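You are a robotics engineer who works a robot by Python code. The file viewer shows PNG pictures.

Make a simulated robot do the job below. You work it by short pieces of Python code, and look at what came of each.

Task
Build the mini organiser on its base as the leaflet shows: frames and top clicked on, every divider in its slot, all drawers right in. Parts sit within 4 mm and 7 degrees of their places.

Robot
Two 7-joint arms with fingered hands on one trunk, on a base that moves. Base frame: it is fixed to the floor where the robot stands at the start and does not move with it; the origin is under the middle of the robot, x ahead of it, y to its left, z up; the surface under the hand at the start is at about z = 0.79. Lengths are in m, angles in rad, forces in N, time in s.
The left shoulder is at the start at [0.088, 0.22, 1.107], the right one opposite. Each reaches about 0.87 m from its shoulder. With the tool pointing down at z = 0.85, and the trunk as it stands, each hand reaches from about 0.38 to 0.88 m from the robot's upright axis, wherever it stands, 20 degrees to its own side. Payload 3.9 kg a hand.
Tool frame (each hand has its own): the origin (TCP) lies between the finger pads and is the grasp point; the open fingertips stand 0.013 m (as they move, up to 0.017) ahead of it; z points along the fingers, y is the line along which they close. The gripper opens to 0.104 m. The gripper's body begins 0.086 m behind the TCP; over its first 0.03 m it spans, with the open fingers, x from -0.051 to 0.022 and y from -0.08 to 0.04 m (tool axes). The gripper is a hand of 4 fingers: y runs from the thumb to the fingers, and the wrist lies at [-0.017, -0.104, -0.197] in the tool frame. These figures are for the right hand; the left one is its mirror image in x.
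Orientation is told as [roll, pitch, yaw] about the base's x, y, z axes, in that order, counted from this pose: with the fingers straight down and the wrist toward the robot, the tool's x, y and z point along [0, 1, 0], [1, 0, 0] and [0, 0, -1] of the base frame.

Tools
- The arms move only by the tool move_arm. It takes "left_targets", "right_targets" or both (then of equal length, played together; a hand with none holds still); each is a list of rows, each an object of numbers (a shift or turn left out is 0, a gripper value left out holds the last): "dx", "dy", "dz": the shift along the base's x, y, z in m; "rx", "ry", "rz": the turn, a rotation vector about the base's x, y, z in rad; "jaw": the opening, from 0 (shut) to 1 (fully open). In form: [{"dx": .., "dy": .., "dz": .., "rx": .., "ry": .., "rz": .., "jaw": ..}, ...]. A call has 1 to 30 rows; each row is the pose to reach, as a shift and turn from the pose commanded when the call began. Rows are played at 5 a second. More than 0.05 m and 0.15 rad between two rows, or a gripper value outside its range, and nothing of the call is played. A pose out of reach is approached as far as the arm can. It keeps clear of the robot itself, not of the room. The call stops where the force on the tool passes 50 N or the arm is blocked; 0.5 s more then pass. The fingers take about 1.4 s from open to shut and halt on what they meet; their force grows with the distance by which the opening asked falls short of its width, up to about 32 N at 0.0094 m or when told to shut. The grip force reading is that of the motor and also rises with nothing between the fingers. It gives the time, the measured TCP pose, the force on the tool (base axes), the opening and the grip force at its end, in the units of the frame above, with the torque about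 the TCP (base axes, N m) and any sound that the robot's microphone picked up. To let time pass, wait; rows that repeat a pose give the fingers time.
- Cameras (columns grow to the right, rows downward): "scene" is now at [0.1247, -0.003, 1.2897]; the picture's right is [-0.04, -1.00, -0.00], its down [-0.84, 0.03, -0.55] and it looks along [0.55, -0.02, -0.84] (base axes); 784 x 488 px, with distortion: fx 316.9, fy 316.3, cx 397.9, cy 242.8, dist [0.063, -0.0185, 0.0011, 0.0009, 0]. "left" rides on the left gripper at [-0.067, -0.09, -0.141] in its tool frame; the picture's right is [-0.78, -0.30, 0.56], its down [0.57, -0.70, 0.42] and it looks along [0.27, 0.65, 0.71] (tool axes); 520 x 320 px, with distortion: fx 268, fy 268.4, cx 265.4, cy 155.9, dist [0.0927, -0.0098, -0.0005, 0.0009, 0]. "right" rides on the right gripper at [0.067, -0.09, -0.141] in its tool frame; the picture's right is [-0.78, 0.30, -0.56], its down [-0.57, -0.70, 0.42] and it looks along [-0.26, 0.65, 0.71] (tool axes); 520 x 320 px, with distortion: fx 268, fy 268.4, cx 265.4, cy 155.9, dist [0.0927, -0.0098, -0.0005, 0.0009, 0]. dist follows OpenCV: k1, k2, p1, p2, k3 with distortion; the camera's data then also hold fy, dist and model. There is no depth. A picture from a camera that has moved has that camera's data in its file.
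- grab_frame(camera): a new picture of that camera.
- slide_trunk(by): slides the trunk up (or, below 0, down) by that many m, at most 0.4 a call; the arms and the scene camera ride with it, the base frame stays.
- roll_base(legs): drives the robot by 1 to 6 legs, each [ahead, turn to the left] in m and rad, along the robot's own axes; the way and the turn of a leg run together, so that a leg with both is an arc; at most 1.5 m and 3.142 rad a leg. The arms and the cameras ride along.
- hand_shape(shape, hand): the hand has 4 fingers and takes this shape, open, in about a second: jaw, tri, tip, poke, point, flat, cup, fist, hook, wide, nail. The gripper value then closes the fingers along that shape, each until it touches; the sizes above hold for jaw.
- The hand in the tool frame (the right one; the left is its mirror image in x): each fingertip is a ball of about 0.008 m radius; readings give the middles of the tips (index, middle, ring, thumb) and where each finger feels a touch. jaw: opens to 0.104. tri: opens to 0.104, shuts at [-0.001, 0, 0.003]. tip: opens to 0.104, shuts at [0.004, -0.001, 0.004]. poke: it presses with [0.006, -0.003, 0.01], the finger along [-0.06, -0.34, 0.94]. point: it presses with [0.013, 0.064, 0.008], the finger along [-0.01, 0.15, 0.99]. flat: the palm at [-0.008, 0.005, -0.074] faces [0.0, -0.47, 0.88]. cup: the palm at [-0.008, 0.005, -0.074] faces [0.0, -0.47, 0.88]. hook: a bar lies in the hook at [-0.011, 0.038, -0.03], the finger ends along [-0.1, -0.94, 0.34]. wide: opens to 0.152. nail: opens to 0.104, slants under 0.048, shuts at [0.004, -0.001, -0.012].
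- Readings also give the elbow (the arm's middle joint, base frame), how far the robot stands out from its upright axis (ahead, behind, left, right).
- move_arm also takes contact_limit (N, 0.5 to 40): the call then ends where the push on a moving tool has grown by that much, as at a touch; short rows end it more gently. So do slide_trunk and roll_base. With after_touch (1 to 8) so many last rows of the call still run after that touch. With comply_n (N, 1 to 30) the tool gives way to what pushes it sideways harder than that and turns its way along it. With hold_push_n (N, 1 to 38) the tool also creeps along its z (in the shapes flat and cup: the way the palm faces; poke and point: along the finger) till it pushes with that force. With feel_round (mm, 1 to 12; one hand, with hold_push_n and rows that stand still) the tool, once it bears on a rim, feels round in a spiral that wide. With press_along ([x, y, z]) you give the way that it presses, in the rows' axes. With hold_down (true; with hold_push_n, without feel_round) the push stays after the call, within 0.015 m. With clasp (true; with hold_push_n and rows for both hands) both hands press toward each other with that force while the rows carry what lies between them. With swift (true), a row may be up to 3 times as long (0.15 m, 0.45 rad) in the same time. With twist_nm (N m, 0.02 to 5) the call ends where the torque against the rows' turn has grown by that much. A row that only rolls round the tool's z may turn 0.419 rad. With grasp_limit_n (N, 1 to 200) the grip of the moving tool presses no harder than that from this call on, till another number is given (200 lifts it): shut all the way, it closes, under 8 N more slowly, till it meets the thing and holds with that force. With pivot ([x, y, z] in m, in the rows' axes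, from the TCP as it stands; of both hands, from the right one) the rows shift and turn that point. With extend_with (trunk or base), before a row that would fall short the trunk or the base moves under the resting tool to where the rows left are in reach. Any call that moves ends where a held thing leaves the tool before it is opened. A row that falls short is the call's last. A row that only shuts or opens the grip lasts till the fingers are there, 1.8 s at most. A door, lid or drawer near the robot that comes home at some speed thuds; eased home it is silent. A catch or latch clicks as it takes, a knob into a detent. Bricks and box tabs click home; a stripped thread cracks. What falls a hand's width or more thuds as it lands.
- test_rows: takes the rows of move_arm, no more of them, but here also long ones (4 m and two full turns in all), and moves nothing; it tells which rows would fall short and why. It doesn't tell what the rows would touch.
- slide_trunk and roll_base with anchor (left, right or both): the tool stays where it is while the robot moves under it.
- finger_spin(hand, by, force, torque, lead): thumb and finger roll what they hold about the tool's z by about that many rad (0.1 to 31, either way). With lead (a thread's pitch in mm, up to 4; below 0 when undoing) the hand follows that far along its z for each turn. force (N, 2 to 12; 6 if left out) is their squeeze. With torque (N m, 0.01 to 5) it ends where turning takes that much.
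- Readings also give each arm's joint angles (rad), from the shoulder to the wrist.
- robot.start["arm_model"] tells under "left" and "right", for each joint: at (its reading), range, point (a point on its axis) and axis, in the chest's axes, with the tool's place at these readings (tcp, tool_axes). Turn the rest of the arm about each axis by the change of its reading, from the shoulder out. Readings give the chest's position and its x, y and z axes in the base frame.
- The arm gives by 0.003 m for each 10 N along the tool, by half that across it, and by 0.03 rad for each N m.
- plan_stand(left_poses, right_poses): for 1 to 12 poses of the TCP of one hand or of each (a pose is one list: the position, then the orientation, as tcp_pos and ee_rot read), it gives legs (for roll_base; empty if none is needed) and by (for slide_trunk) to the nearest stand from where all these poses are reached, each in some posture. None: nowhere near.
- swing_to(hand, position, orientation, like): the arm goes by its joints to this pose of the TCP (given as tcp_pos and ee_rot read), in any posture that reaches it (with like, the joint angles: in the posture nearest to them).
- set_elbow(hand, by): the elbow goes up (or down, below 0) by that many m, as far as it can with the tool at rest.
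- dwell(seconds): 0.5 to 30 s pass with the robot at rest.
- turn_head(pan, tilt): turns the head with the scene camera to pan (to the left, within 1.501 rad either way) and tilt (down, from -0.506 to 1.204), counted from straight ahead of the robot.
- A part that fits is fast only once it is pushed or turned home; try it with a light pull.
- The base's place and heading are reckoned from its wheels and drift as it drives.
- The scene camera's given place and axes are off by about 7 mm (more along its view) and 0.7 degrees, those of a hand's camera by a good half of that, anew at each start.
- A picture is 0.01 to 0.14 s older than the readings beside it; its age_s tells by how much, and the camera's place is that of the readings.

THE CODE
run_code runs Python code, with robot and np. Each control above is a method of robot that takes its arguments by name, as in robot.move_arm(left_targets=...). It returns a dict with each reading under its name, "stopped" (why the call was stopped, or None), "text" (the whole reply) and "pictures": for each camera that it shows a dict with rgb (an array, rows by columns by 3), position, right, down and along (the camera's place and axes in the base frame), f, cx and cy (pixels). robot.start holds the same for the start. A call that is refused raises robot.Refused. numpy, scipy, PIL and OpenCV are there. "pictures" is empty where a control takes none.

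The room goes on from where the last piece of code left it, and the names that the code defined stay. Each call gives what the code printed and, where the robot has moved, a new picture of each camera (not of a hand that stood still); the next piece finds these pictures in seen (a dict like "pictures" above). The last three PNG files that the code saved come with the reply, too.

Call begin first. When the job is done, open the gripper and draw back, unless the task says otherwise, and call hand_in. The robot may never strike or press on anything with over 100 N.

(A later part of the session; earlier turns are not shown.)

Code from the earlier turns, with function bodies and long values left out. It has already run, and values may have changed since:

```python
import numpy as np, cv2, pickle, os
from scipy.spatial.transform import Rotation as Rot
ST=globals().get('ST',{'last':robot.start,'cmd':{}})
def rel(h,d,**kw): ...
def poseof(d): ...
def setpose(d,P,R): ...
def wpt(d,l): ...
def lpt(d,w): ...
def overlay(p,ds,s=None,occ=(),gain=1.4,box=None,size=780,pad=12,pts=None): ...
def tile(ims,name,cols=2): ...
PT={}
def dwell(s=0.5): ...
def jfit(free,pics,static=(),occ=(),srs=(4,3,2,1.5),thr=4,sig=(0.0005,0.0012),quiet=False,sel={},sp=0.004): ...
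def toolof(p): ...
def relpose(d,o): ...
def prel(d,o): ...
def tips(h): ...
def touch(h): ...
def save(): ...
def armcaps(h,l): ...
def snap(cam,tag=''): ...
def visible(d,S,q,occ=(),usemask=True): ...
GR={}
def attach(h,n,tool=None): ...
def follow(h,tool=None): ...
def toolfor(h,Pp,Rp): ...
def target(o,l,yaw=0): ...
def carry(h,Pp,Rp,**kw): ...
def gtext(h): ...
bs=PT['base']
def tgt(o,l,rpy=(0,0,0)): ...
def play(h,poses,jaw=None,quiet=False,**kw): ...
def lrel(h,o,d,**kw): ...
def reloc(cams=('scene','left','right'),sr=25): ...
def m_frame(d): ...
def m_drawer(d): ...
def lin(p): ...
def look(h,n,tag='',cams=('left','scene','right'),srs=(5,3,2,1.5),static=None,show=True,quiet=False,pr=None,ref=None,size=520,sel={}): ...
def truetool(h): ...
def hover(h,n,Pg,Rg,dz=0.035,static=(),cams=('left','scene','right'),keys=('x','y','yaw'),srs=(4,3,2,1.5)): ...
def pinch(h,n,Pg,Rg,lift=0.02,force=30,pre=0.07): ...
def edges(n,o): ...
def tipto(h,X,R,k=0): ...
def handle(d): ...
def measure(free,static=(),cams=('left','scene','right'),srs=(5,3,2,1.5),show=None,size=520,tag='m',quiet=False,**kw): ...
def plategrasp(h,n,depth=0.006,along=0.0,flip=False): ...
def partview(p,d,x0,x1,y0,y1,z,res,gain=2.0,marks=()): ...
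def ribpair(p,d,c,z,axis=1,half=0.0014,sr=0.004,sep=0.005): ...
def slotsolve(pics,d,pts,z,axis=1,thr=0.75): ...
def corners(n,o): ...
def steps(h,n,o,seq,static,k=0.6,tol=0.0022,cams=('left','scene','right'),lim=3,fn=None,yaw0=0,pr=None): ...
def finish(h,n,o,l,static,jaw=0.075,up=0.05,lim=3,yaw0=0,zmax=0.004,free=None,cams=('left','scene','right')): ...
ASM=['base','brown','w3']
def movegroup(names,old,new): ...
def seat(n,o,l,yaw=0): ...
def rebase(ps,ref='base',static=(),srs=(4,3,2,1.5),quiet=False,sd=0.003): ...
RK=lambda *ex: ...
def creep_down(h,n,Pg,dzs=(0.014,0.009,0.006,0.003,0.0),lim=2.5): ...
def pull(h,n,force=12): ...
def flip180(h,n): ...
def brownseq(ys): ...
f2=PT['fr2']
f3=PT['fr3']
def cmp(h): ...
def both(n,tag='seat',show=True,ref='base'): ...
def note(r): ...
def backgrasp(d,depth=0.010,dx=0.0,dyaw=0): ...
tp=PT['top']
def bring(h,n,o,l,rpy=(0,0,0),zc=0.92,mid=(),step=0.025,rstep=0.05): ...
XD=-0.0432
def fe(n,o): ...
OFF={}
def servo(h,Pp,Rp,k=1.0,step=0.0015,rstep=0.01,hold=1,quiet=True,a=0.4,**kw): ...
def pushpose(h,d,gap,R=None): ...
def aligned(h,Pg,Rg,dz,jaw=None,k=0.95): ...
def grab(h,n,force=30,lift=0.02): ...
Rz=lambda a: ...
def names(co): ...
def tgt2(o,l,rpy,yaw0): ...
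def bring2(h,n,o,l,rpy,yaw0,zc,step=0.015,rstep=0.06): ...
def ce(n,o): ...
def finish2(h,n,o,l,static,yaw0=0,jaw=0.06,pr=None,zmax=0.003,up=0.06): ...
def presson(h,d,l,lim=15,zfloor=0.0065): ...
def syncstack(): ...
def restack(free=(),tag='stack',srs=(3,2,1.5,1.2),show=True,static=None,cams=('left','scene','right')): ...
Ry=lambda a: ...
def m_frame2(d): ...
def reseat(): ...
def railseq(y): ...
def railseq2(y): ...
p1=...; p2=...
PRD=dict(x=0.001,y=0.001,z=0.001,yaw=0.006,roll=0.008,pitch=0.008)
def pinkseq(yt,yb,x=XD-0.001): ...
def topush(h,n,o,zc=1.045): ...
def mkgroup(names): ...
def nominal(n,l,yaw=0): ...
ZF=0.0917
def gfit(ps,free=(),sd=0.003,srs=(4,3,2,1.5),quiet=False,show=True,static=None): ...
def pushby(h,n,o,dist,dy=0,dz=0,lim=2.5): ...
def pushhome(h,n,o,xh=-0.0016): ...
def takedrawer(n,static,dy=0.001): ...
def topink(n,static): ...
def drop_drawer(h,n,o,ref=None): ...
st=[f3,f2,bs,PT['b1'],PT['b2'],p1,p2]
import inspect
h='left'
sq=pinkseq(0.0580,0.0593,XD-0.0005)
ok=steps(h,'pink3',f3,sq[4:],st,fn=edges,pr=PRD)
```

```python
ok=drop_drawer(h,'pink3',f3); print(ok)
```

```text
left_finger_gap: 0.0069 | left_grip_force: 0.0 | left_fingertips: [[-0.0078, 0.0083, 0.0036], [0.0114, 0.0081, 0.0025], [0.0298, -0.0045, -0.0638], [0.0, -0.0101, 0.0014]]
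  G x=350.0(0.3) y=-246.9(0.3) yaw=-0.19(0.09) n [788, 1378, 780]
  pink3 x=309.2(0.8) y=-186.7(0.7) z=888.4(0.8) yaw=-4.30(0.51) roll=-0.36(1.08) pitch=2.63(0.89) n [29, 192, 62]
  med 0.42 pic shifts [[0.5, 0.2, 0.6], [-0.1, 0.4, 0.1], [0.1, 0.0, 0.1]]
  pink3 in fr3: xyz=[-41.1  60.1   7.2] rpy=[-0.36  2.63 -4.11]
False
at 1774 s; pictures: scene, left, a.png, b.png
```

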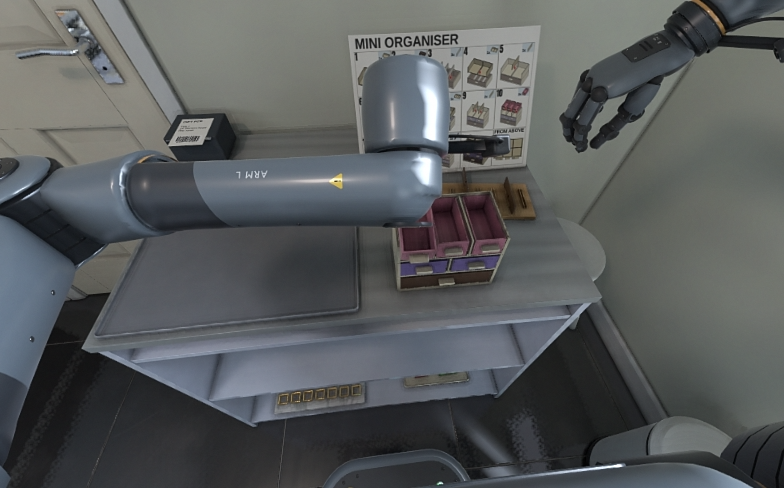

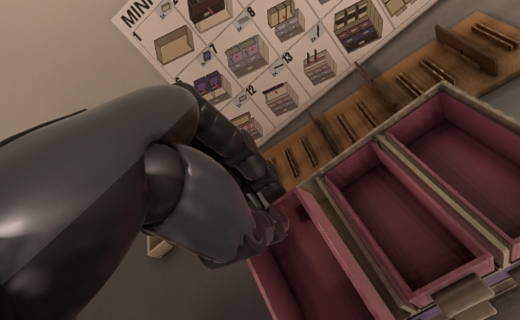

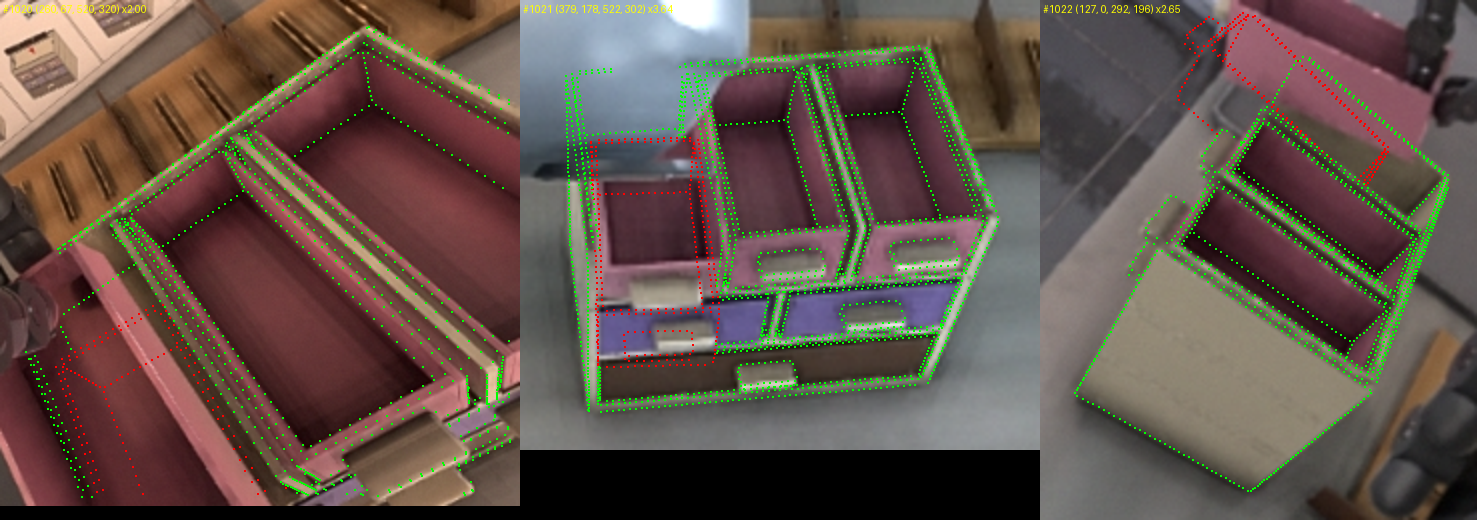

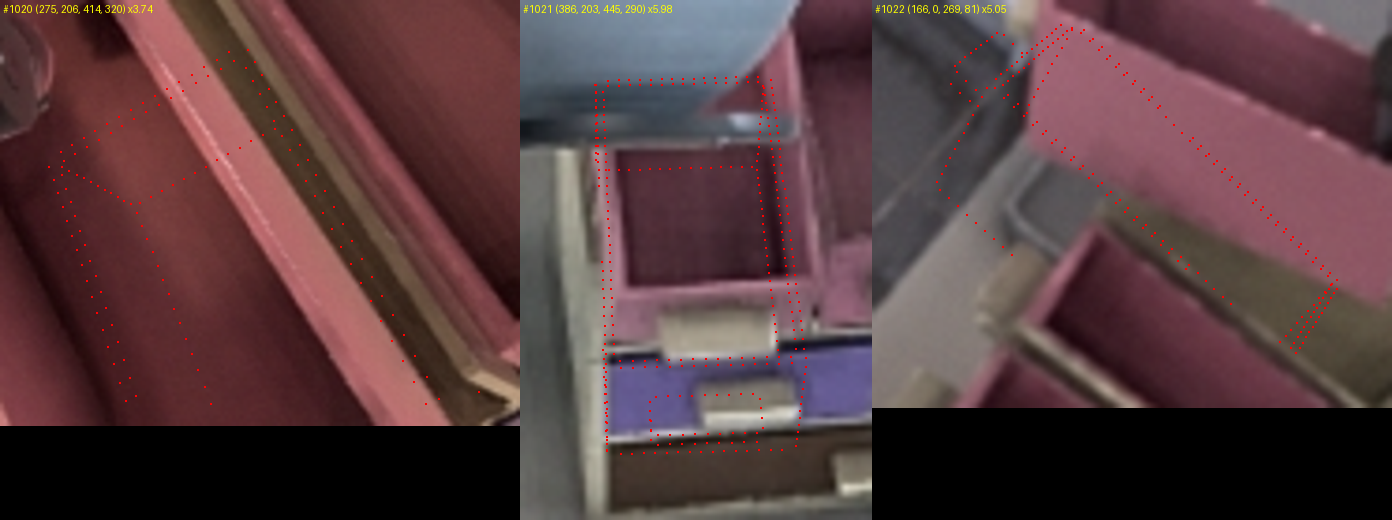

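```python
print(ST['last']['text'][:1500])
d=PT['pink3']
setpose(d,*tgt(f3,(-0.043,0.0593,0.066),(0,-8,0)))
ps=[snap(c,'hang') for c in ('left','scene','right')]
jfit([(d,['x','y','z','yaw','roll','pitch'])],ps,static=st,occ=PT.values(),srs=(12,8,5,3,2,1.5)); prel(d,f3)
tile([overlay(p,[d],occ=PT.values(),size=520,pad=40) for p in ps],'a.png',3)
print((lpt(d,tips(h))*1000).round(1))
```

```text
clock: 1774.0
left_tcp_pos: [0.3627, -0.186, 0.9848]
left_ee_rot: [-0.013, -0.049, -0.072]
left_ft_force: [-0.3, -0.2, 0.6]
left_mean force: [0.3, 0.11, -0.68]
left_ft_torque: [-0.01, 0.0, 0.0]
left_finger_gap: 0.0049
left_grip_force: 2.2
left_shape: tri
left_fingertips: [[-0.0068, 0.0079, 0.003], [0.0109, 0.007, 0.0025], [0.0304, -0.0065, -0.0627], [-0.0001, -0.0098, 0.0016]]
left_touch: [[-0.0082, 0.0022, 0.0045], [0.0109, 0.0016, 0.0052], -, [-0.0001, -0.0025, -0.0002]]
left_joint angles: [1.339, 0.634, -1.145, 2.154, 0.812, -1.717, 1.587]
left_elbow: [0.2348, 0.184, 1.0993]
right_tcp_pos: [0.391, -0.4582, 1.0292]
right_ee_rot: [-0.013, -0.002, 1.489]
right_ft_force: [0.4, -0.7, -0.8]
right_mean force: [-0.21, -0.02, -0.23]
right_ft_torque: [0.0, 0.05, -0.05]
right_finger_gap: 0.0078
right_grip_force: 0.2
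right_shape: tri
right_fingertips: [[0.0078, 0.0113, 0.0048], [-0.0108, 0.0126, 0.0042], [-0.03, -0.0076, -0.0538], [0.0, -0.012, 0.0036]]
right_joint angles: [1.62, 1.676, -1.449, 1.658, 2.477, -1.384, -1.197]
right_elbow: [0.047, -0.5969, 1.2233]
trunk travel left (down, up): [-0.567, 0.373]
robot x, y, heading: [-0.1321, -0.1213, 0.008]
stands out: [0.571, 0.243, 0.36, 0.55]
chest position: [-0.1312, -0.1209, 1.1138]
chest axes: [[1.0, 0.0074, -0.0002], [-0.0074, 1.0, 0.0002], [0.0002, -0.0002, 1.0]]
head pan, tilt: [-0.101, 0.901]
  pink3 x=322.6(0.5) y=-185.9(0.2) z=938.9(0.4) yaw=-1.03(0.27) roll=0.82(0.34) pitch=-18.57(0.62) n [95, 177, 116]
  med 0.36 pic shifts [[0.4, 0.2, 0.6], [-0.1, 0.4, 0.1], [-0.0, 0.0, 0.1]]
  pink3 in fr3: xyz=[-27.6  61.   57.7] rpy=[  0.82 -18.57  -0.84]
[[58.6 -7.2 26.1]
 [58.7 10.6 26.1]
 [64.4 32.7 91.6]
 [42.3  0.6 32. ]]
at 1774 s; pictures: a.png
```

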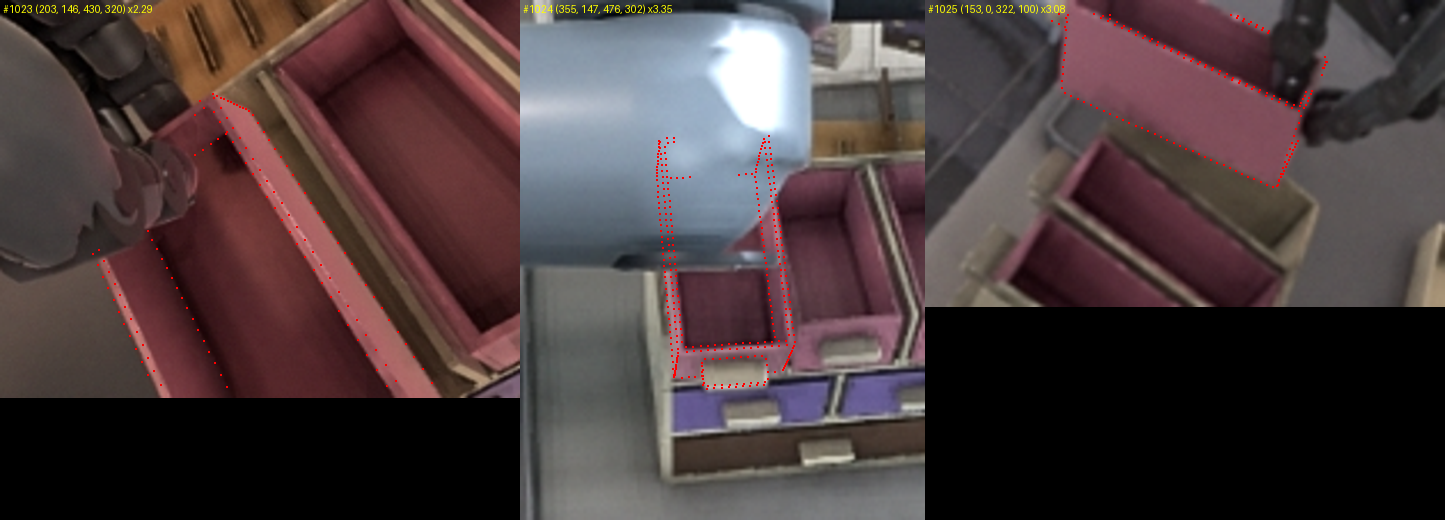

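```python
r=rel(h,(0,0,0),jaw=0,grasp_limit_n=12,hold=4); print(gtext(h))
ps=[snap(c,'hang') for c in ('left','scene','right')]
Pn,Rn=poseof(d); Pg=wpt(d,(d['D']/2,0,0.029))
best=None
for pit in (-18,-12,-6,0):
    Rn2=Rz(-1)@Ry(pit); setpose(d,Pg-Rn2@np.array([d['D']/2,0,0.029]),Rn2)
    jfit([(d,['x','y','z','yaw','roll','pitch'])],ps,static=st,occ=PT.values(),srs=(8,5,3,2,1.5)); prel(d,f3)
tile([overlay(p,[d],occ=PT.values(),size=520,pad=40) for p in ps],'a.png',3)
print((lpt(d,tips(h))*1000).round(1))
```

```text
left t=1775 P=[ 0.3627 -0.1861  0.9848] rpy=[-0.8 -3.  -4.1] err=[ 5.9 -5.6  0.6] rerr=[-0.2 -1.4 -0. ] F=[-0.6, 0.6, 0.0] T=[-0.02, -0.01, -0.02] gap=0.0025 grip=11.9
left_finger_gap: 0.0025 | left_grip_force: 11.9 | left_fingertips: [[-0.0074, 0.0074, 0.0043], [0.0115, 0.0052, 0.003], [0.03, -0.0048, -0.064], [-0.0002, -0.0078, 0.0018]] | left_touch: [[-0.0081, 0.003, 0.0055], [0.0112, -0.0002, 0.0038], -, [-0.0008, -0.0019, 0.0013]]
  pink3 x=316.2(0.6) y=-185.4(0.2) z=944.9(0.4) yaw=0.39(0.25) roll=4.07(0.33) pitch=-10.26(0.66) n [92, 182, 84]
  med 0.36 pic shifts [[0.5, 0.3, 0.7], [-0.0, 0.3, 0.1], [-0.0, 0.0, 0.1]]
  pink3 in fr3: xyz=[-34.1  61.4  63.7] rpy=[  4.07 -10.26   0.58]
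  pink3 x=316.3(0.6) y=-185.4(0.2) z=945.0(0.4) yaw=0.46(0.25) roll=4.05(0.33) pitch=-10.01(0.65) n [91, 180, 86]
  med 0.36 pic shifts [[0.5, 0.3, 0.7], [-0.0, 0.3, 0.1], [-0.0, 0.1, 0.1]]
  pink3 in fr3: xyz=[-34.   61.4  63.8] rpy=[  4.05 -10.01   0.64]
  pink3 x=316.3(0.6) y=-185.4(0.2) z=945.1(0.4) yaw=0.50(0.25) roll=4.06(0.33) pitch=-9.72(0.66) n [89, 182, 86]
  med 0.36 pic shifts [[0.5, 0.3, 0.7], [-0.0, 0.3, 0.1], [-0.0, 0.1, 0.1]]
  pink3 in fr3: xyz=[-34.   61.4  63.9] rpy=[ 4.06 -9.72  0.69]
  pink3 x=316.4(0.6) y=-185.4(0.2) z=945.1(0.4) yaw=0.58(0.25) roll=4.04(0.33) pitch=-9.26(0.67) n [89, 182, 86]
  med 0.36 pic shifts [[0.5, 0.2, 0.7], [-0.0, 0.4, 0.1], [-0.0, 0.1, 0.1]]
  pink3 in fr3: xyz=[-33.8  61.4  63.9] rpy=[ 4.04 -9.26  0.77]
[[57.9 -8.1 27.5]
 [57.3 10.9 27.2]
 [56.4 36.1 92.8]
 [43.6  0.6 30.9]]
at 1775 s; pictures: scene, a.png
```

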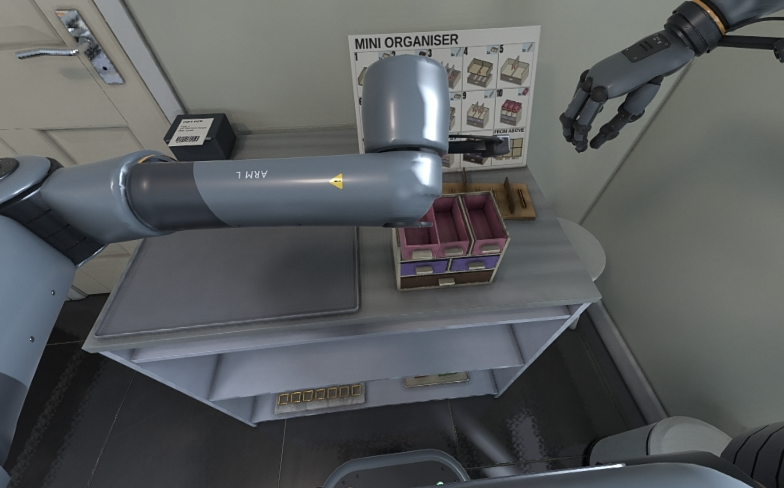

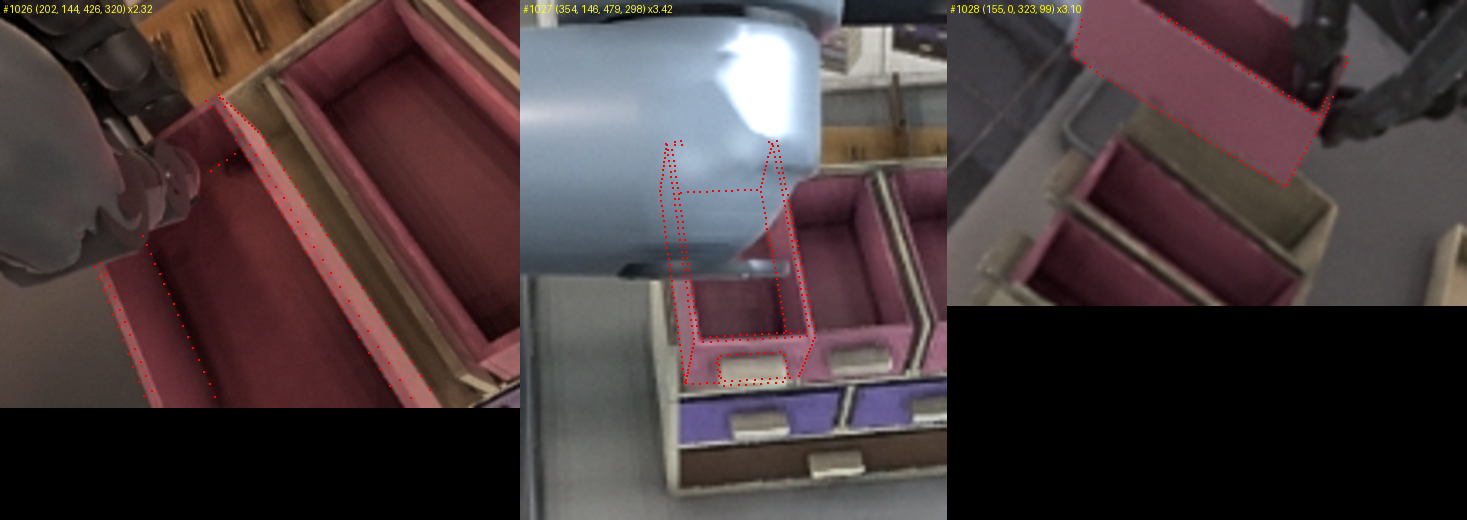

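```python
r=rel(h,(0,0,0),jaw=0,grasp_limit_n=25,hold=4); print(gtext(h))
ps=[snap(c,'hang') for c in ('left','scene','right')]
Pg=wpt(d,(d['D']/2,0,0.029))
for pit in (-10,-3):
    Rn2=Rz(0.5)@Ry(pit)@Rot.from_euler('x',np.radians(4)).as_matrix(); setpose(d,Pg-Rn2@np.array([d['D']/2,0,0.029]),Rn2)
    jfit([(d,['x','y','z','yaw','roll','pitch'])],ps,static=st,occ=PT.values(),srs=(8,5,3,2,1.5,1.5)); prel(d,f3)
tile([overlay(p,[d],occ=PT.values(),size=520,pad=40) for p in ps],'a.png',3)
print((lpt(d,tips(h))*1000).round(1))
attach(h,'pink3',toolof(ps[0])); print(GR[h])
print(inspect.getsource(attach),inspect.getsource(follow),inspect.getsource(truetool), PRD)
```

```text
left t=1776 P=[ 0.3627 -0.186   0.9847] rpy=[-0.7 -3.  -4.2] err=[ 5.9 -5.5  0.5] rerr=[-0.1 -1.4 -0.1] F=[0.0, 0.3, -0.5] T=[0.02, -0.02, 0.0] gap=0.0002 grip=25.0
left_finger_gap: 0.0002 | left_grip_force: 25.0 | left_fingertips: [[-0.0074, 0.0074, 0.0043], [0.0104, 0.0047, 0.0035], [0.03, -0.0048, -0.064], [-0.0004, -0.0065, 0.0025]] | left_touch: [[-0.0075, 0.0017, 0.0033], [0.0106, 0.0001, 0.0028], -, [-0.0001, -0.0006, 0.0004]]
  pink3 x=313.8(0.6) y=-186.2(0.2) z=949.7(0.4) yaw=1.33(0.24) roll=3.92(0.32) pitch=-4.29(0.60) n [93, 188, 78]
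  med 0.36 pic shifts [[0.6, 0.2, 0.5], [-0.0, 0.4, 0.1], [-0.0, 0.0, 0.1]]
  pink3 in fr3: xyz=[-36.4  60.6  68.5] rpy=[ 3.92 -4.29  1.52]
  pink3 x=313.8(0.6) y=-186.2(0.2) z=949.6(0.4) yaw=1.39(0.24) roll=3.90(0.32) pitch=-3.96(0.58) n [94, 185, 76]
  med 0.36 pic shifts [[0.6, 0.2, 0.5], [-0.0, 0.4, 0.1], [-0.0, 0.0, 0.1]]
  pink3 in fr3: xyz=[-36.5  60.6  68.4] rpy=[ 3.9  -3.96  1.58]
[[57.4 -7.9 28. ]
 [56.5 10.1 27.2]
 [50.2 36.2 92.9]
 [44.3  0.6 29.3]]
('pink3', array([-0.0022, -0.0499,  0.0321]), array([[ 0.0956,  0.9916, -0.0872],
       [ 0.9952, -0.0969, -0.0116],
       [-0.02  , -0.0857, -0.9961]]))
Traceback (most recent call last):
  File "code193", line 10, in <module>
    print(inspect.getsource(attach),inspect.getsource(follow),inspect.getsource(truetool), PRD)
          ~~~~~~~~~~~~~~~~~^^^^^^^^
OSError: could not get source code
at 1776 s; pictures: scene, a.png
```

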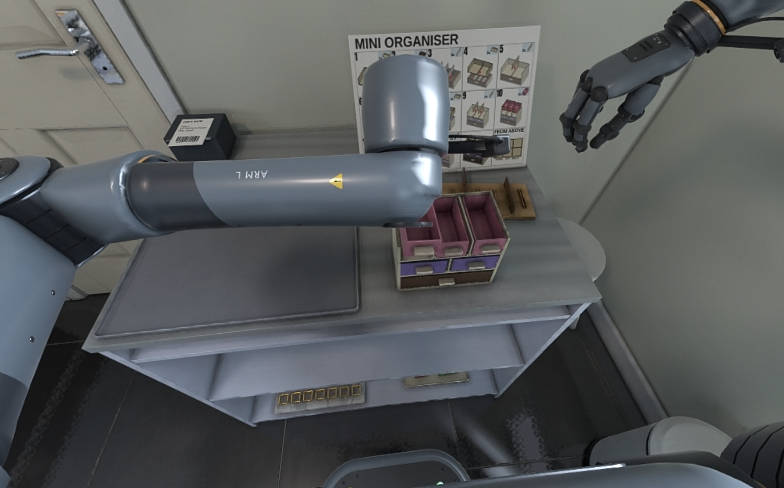

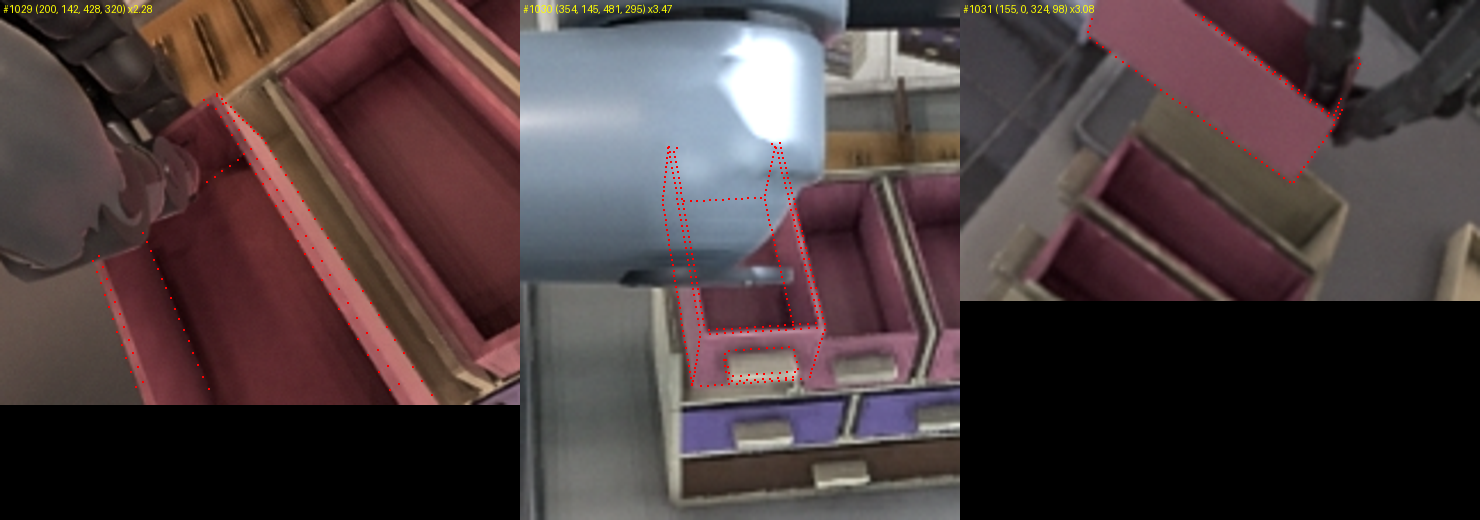

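```python
OFF.pop(h,None)
sq=[((-0.040,0.059,0.066),(2,-2.5,0.5)),((-0.044,0.058,0.060),(0,-1.5,0)),((-0.0442,0.058,0.055),(0,-1.5,0))]
ok=steps(h,'pink3',f3,sq,st,fn=edges,pr=PRD); print(ok); print(gtext(h)); cmp(h)
```

```text
pink3 in fr3: xyz=[-38.4  56.9  65.4] rpy=[ 1.86 -3.02  0.32]
     left edge y,z [[81.6, 63.5], [82.1, 68.9]] right edge [[31.7, 61.9], [32.3, 67.3]]
     slip in hand z [-0.1 -0.2] F [-0.7, 0.7, -0.1] T [-0.02, -0.01, 0.0]
  pink3 in fr3: xyz=[-42.9  56.2  58.9] rpy=[ 0.1  -2.07  0.02]
     left edge y,z [[81.1, 57.1], [81.2, 60.8]] right edge [[31.2, 57.0], [31.3, 60.7]]
     slip in hand z [-0.1 -0.2] F [-0.4, 0.1, -0.4] T [-0.01, -0.04, 0.0]
  pink3 in fr3: xyz=[-43.4  59.2  55.2] rpy=[ 0.23 -1.72 -0.01]
     left edge y,z [[84.2, 53.7], [84.1, 56.8]] right edge [[34.3, 53.5], [34.2, 56.6]]
     slip in hand z [ 0.  -0.2] F [0.3, 0.3, 0.0] T [0.02, -0.05, 0.01]
True
left_finger_gap: 0.0001 | left_grip_force: 24.3 | left_fingertips: [[-0.0074, 0.0074, 0.0043], [0.0104, 0.0047, 0.0035], [0.03, -0.0048, -0.064], [-0.0004, -0.0065, 0.0025]] | left_touch: [[-0.0074, 0.0016, 0.0039], [0.0109, 0.0001, 0.0033], -, [-0.0003, -0.0011, 0.0003]]
  true-cmd [ 6.  -6.1 -0.4] [ 0.06 -1.61 -0.07]  fused-cmd [ 6.7 -6.1  1. ] [ 0.07 -1.71 -0.06]  inhand [ -2.2 -49.8  31.7] [ 4.98 -1.44  5.41]
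at 1781 s; pictures: scene, left, a.png
```

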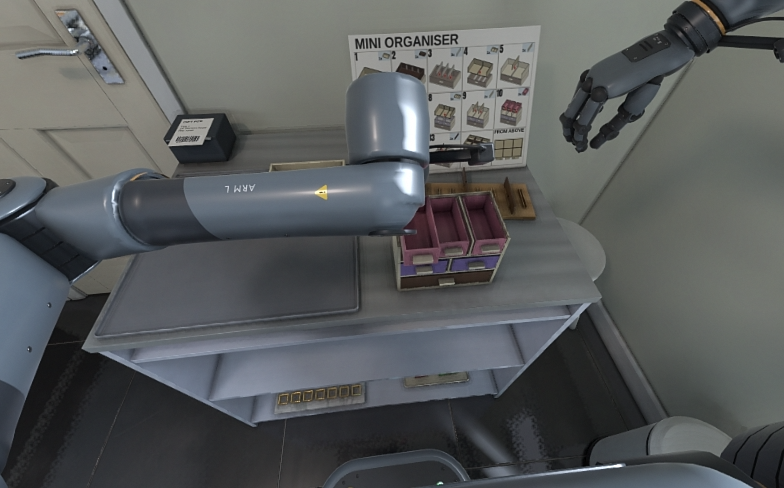

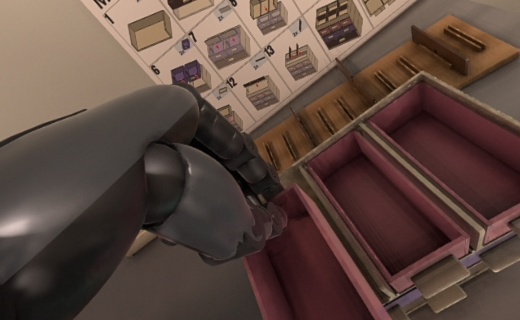

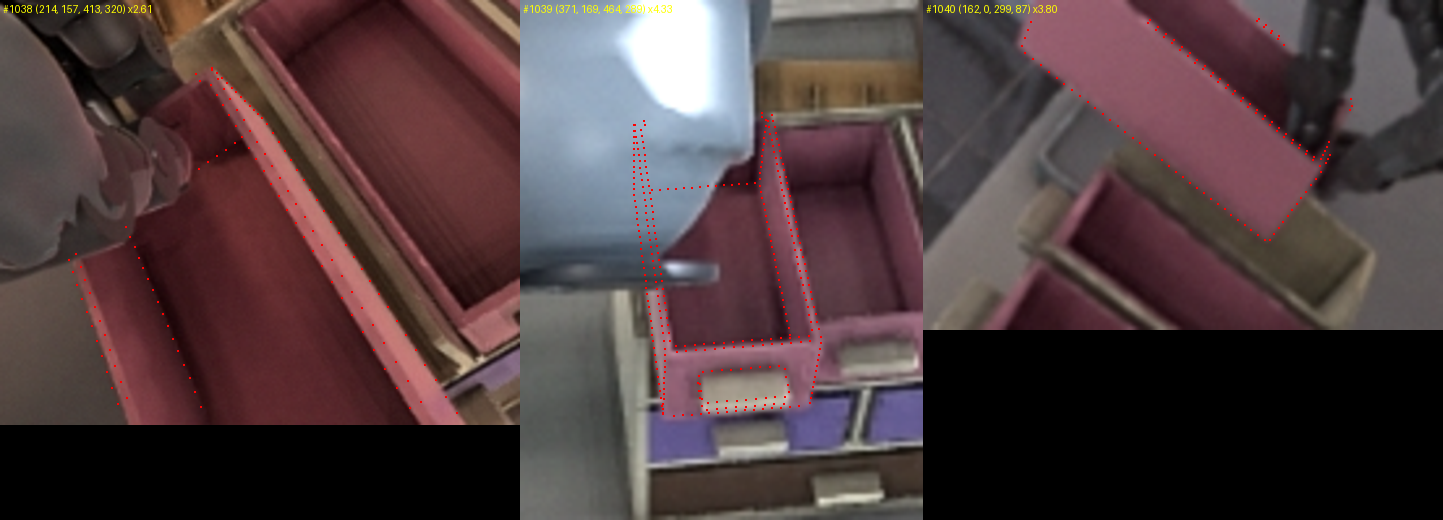

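```python
sq=[(l,(0,-1.2,0)) for l,_ in pinkseq(0.0580,0.0591,-0.0442)]
sq=[((-0.0442,0.0578,0.0535),(0,-1.2,0))]+sq
ok=steps(h,'pink3',f3,sq,st,fn=edges,pr=PRD); print(ok); print(gtext(h)); cmp(h)
```

```text
pink3 in fr3: xyz=[-44.9  56.4  53.2] rpy=[-0.2  -1.31  0.04]
     left edge y,z [[81.3, 51.9], [81.4, 54.2]] right edge [[31.4, 52.1], [31.5, 54.4]]
     slip in hand z [-0.3 -0.4] F [0.2, -0.4, -0.5] T [-0.01, -0.03, -0.01]
  pink3 in fr3: xyz=[-43.9  57.4  50.5] rpy=[-0.18 -1.33 -0.  ]
     left edge y,z [[82.4, 49.3], [82.4, 51.6]] right edge [[32.5, 49.4], [32.5, 51.8]]
     slip in hand z [0.2 0.1] F [-0.5, -0.4, -0.7] T [0.02, -0.02, 0.01]
  pink3 in fr3: xyz=[-43.7  58.   44.7] rpy=[-0.16 -1.33  0.02]
     left edge y,z [[83.0, 43.5], [83.0, 45.9]] right edge [[33.1, 43.6], [33.1, 46.0]]
     slip in hand z [0.1 0.1] F [0.4, -1.0, -1.0] T [-0.01, -0.01, 0.0]
  pink3 in fr3: xyz=[-44.7  57.   41.1] rpy=[-0.02 -1.39 -0.01]
     left edge y,z [[82.0, 39.9], [81.9, 42.4]] right edge [[32.1, 39.9], [32.0, 42.4]]
     slip in hand z [-0.2 -0.3] F [-0.3, -0.1, -0.3] T [-0.01, -0.01, -0.02]
  pink3 in fr3: xyz=[-44.6  57.6  33.3] rpy=[ 0.3  -1.15 -0.03]
     left edge y,z [[82.6, 32.4], [82.6, 34.4]] right edge [[32.7, 32.1], [32.7, 34.1]]
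     slip in hand z [0.2 0.2] F [0.3, -0.8, -0.4] T [0.01, -0.03, 0.04]
  pink3 in fr3: xyz=[-44.9  58.5  25.4] rpy=[ 0.3  -1.21 -0.02]
     left edge y,z [[83.5, 24.4], [83.4, 26.6]] right edge [[33.6, 24.2], [33.5, 26.3]]
     slip in hand z [ 0.1 -0.1] F [0.4, 0.7, -0.6] T [-0.01, -0.03, -0.02]
  pink3 in fr3: xyz=[-44.8  58.5  18.5] rpy=[ 0.15 -1.32 -0.1 ]
     left edge y,z [[83.5, 17.4], [83.3, 19.7]] right edge [[33.6, 17.2], [33.4, 19.6]]
     slip in hand z [-0.1 -0.1] F [0.5, 0.4, -0.3] T [0.0, 0.0, 0.01]
  pink3 in fr3: xyz=[-44.7  59.2  15.7] rpy=[ 0.12 -1.33 -0.15]
     left edge y,z [[84.3, 14.6], [84.1, 17.0]] right edge [[34.4, 14.5], [34.2, 16.9]]
     slip in hand z [-0.5 -0.6] F [0.0, 1.1, -0.3] T [-0.02, -0.01, 0.0]
  pink3 in fr3: xyz=[-44.2  59.4  11.3] rpy=[-0.22 -1.36 -0.1 ]
     left edge y,z [[84.4, 10.0], [84.2, 12.4]] right edge [[34.5, 10.2], [34.3, 12.6]]
     slip in hand z [-0.3 -0.4] F [-0.6, -0.7, -0.5] T [-0.02, -0.03, -0.02]
  pink3 in fr3: xyz=[-44.2  59.    9.2] rpy=[-0.28 -0.82 -0.07]
     left edge y,z [[84.0, 8.4], [83.8, 9.8]] right edge [[34.1, 8.6], [33.9, 10.1]]
     slip in hand z [0.6 0.7] F [0.5, 0.2, -0.4] T [0.01, -0.02, 0.0]
True
left_finger_gap: 0.0001 | left_grip_force: 25.1 | left_fingertips: [[-0.0074, 0.0074, 0.0043], [0.0104, 0.0047, 0.0035], [0.03, -0.0048, -0.064], [-0.0004, -0.0065, 0.0025]] | left_touch: [[-0.0077, 0.0019, 0.004], [0.0109, -0.0006, 0.0033], -, [-0.0001, -0.0013, 0.0016]]
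  true-cmd [ 5.3 -8.2  0.3] [-0.24 -1.42 -0.23]  fused-cmd [ 5.8 -8.2  0.2] [-0.23 -1.41 -0.22]  inhand [ -2.4 -51.1  31.1] [ 4.99 -1.84  5.26]
at 1795 s; pictures: scene, left, a.png
```

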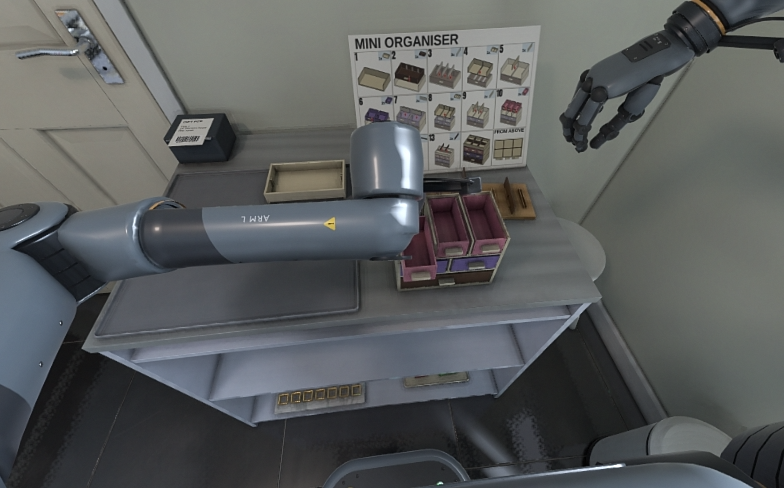

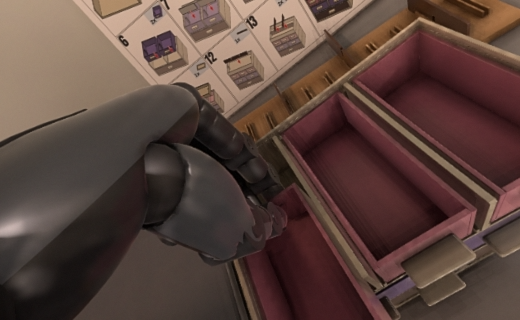

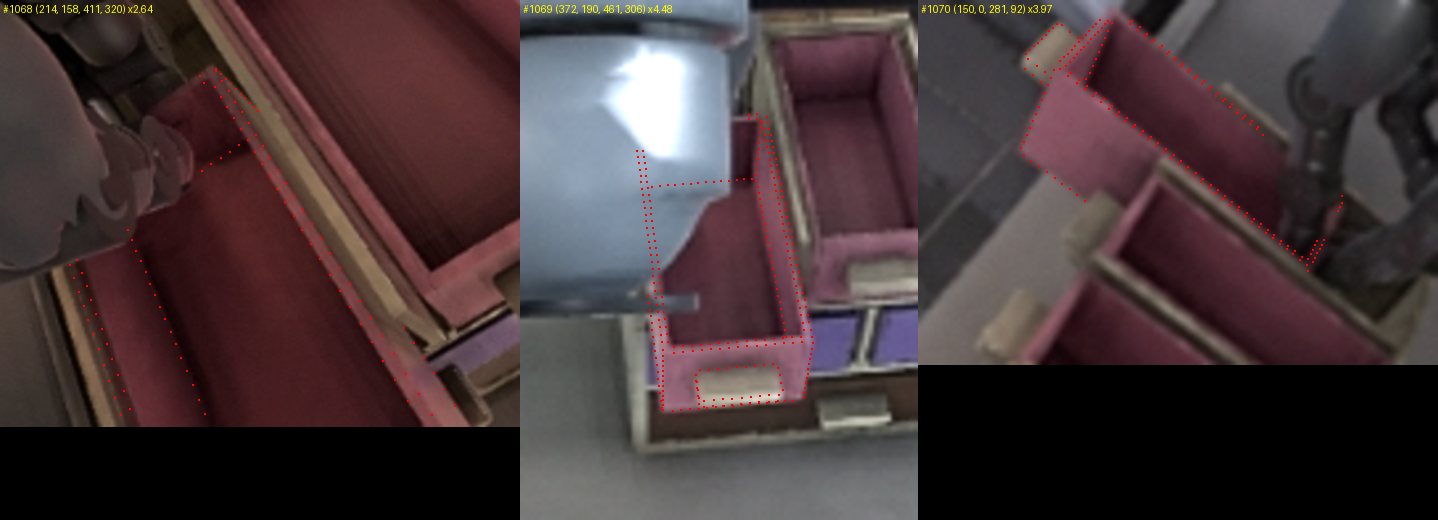

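```python
r=lrel(h,f3,(0.001,0,-0.0022),step=0.001,contact_limit=3,hold=1)
r=rel(h,(0,0,0),jaw=0.10,hold=4); print(gtext(h)); GR.pop(h,None)
r=rel(h,(0,0,0.007),step=0.002,contact_limit=3,hold=2); print(gtext(h))
setpose(d,*tgt(f3,(-0.0435,0.0591,0.0073),(0,0,0)))
ps=[snap(c,'pink3 down') for c in ('left','scene','right')]
gfit(ps,[(d,['x','y','z','yaw','roll','pitch'])],sd=0.002)
print((lpt(d,tips(h))*1000).round(1))
```

```text
left t=1796 P=[ 0.3596 -0.1875  0.92  ] rpy=[-5.3  0.4 -5.7] err=[ 6.1 -8.   1.8] rerr=[-0.2 -1.6 -0.2] F=[-0.1, -0.3, 2.5] T=[0.0, 0.0, -0.02] gap=0.0001 grip=24.7
left t=1798 P=[ 0.3585 -0.186   0.9192] rpy=[-5.3  0.5 -5.6] err=[ 5.  -6.5  1. ] rerr=[-0.2 -1.4 -0.2] F=[-1.8, -0.4, -0.2] T=[-0.01, -0.06, 0.02] gap=0.0107 grip=0.1
left_finger_gap: 0.0107 | left_grip_force: 0.1 | left_fingertips: [[-0.0081, 0.0138, 0.0047], [0.011, 0.0124, 0.0041], [0.0296, -0.0074, -0.0578], [-0.0002, -0.011, 0.0017]] | left_touch: [-, [0.0118, 0.0428, -0.0154], -, -]
left t=1800 P=[ 0.359  -0.1877  0.9268] rpy=[-5.3  0.5 -5.8] err=[ 5.5 -8.2  1.6] rerr=[-0.2 -1.4 -0.4] F=[-0.9, 0.2, -0.3] T=[0.01, 0.0, 0.0] gap=0.0087 grip=0.1
left_finger_gap: 0.0087 | left_grip_force: 0.1 | left_fingertips: [[-0.0081, 0.0138, 0.0047], [0.0112, 0.0129, 0.0044], [0.0297, -0.0074, -0.055], [0.0001, -0.0133, 0.0034]]
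  G x=350.4(0.3) y=-246.9(0.4) yaw=-0.54(0.09) n [825, 1226, 784]
  pink3 x=307.3(0.5) y=-187.2(0.5) z=887.9(0.5) yaw=-0.53(0.28) roll=-0.70(0.50) pitch=0.74(0.61) n [75, 193, 154]
  med 0.42 pic shifts [[0.0, 0.1, 0.3], [0.1, 0.4, 0.1], [-0.3, 0.1, 0.2]]
  pink3 in fr3: xyz=[-43.7  59.3   6.7] rpy=[-0.7   0.74  0.01]
[[64.4 -9.6 35.1]
 [65.2  9.7 33.8]
 [47.  34.6 91.5]
 [38.1  1.1 35.6]]
at 1800 s; pictures: scene, left, a.png
```

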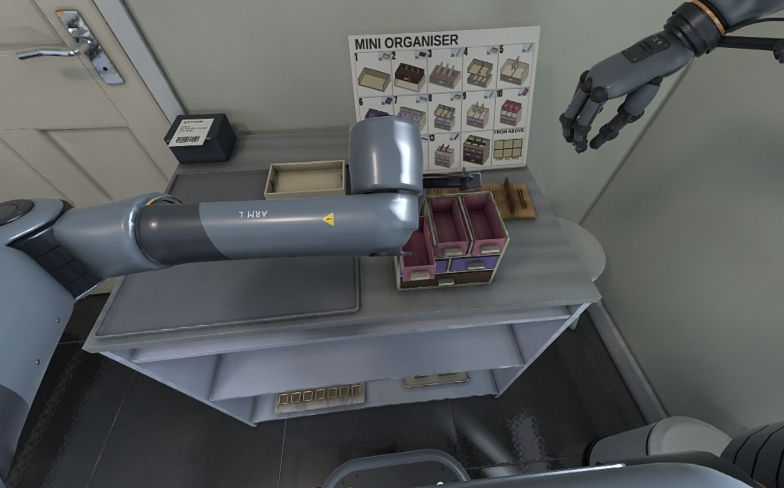

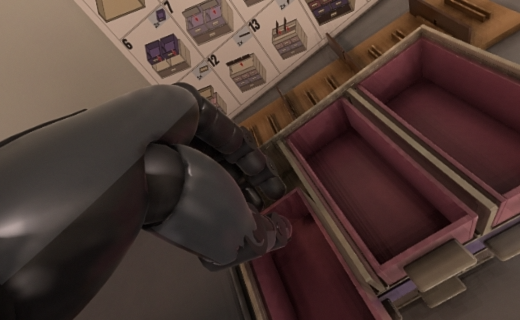

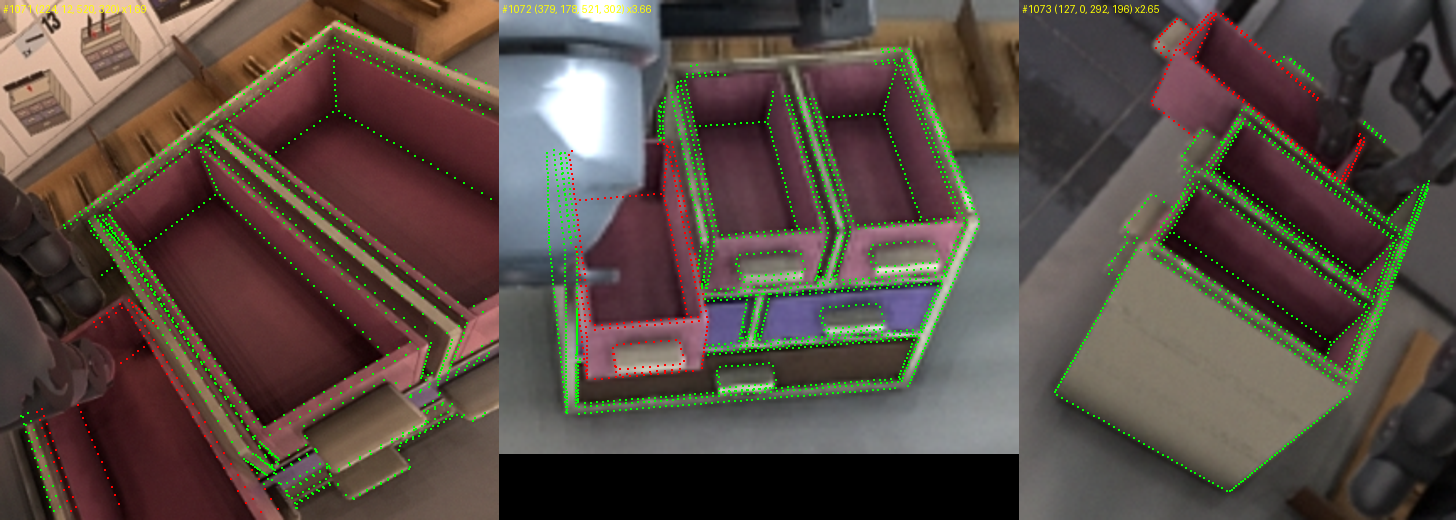

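```python
r=rel(h,(0.001,0,0.012),step=0.002,contact_limit=3,quiet=True); rel(h,(0,0,0.05),step=0.01,hold=1,quiet=True); dwell(); print(gtext(h))
ps=[snap(c,'pink3 down') for c in ('left','scene','right')]
gfit(ps,[(d,['x','y','z','yaw','roll','pitch'])],sd=0.002)
l=relpose(d,f3)[0]
if abs(l[2]-f3['f'])<0.0015 and abs(d['pitch'])<0.03:
    ASM.append('pink3'); print(topush(h,'pink3',f3))
```

```text
left_finger_gap: 0.0095 | left_grip_force: 0.0 | left_fingertips: [[-0.0081, 0.0138, 0.0047], [0.0112, 0.0129, 0.0044], [0.0296, -0.0069, -0.0544], [0.0001, -0.0133, 0.0034]]
  G x=350.9(0.3) y=-246.2(0.4) yaw=-0.52(0.09) n [956, 1470, 829]
  pink3 x=307.6(0.5) y=-186.8(0.4) z=888.6(0.4) yaw=-0.70(0.27) roll=-1.05(0.45) pitch=0.24(0.53) n [117, 236, 179]
  med 0.4 pic shifts [[0.8, 0.3, 0.8], [-0.1, 0.4, 0.2], [-0.0, -0.1, 0.3]]
  pink3 in fr3: xyz=[-43.7  59.    7.4] rpy=[-1.05  0.24 -0.17]
mid tip rel handle [-24.5  -8.    0.7]
True
at 1823 s; pictures: scene, left, a.png
```

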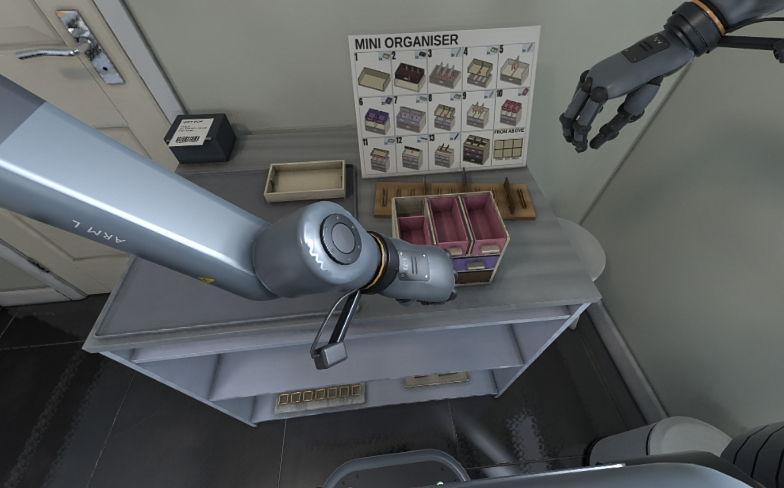

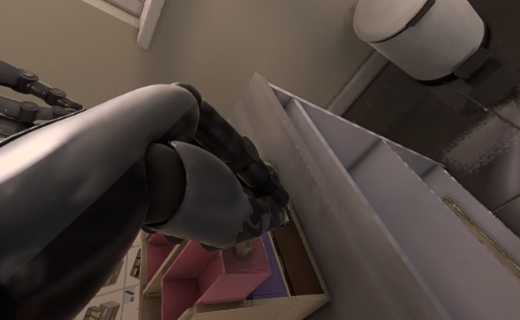

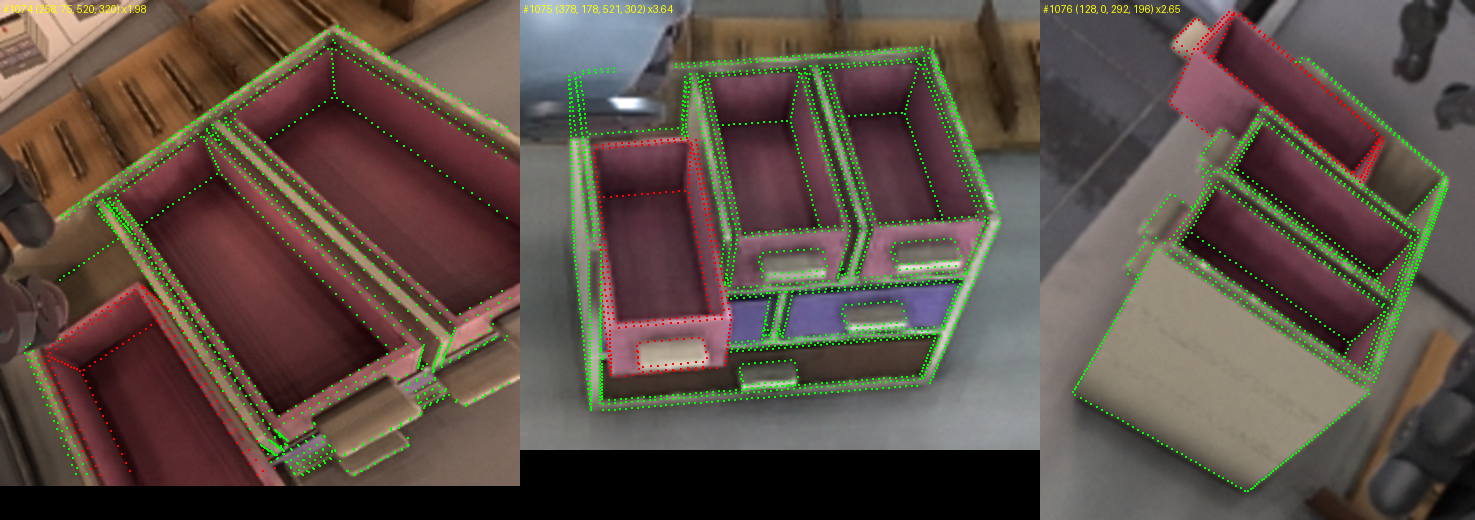

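```python
print(pushhome(h,'pink3',f3))
```

```text
to go 42.1 [-14.5   0.1   1.4]
  pink3 in fr3: xyz=[-11.7  59.3   7.3] rpy=[0.   0.   0.33]
  stack 0.3512 -0.2465 -0.64  mid tip rel handle [-8.3  2.3  0.5] [-0.4, 0.1, 0.3] []
  pink3 in fr3: xyz=[-1.5 59.5  7.3] rpy=[0.   0.   0.47]
  stack 0.3512 -0.2467 -0.61  mid tip rel handle [-7.7  2.  -0.3] [-1.3, -0.4, 0.2] []
  G x=351.4(0.3) y=-246.7(0.3) yaw=-0.72(0.09) n [1093, 1239, 826]
  pink3 x=349.6(0.4) y=-186.9(0.4) yaw=-0.41(0.29) n [192, 89, 151]
  med 0.44 pic shifts [[0.0, -0.3, -0.1], [-0.0, 0.2, 0.1], [0.1, 0.2, 0.2]]
  pink3 in fr3: xyz=[-2.6 59.8  7.3] rpy=[0.   0.   0.31]
True
at 1845 s; pictures: scene, left, a.png
```

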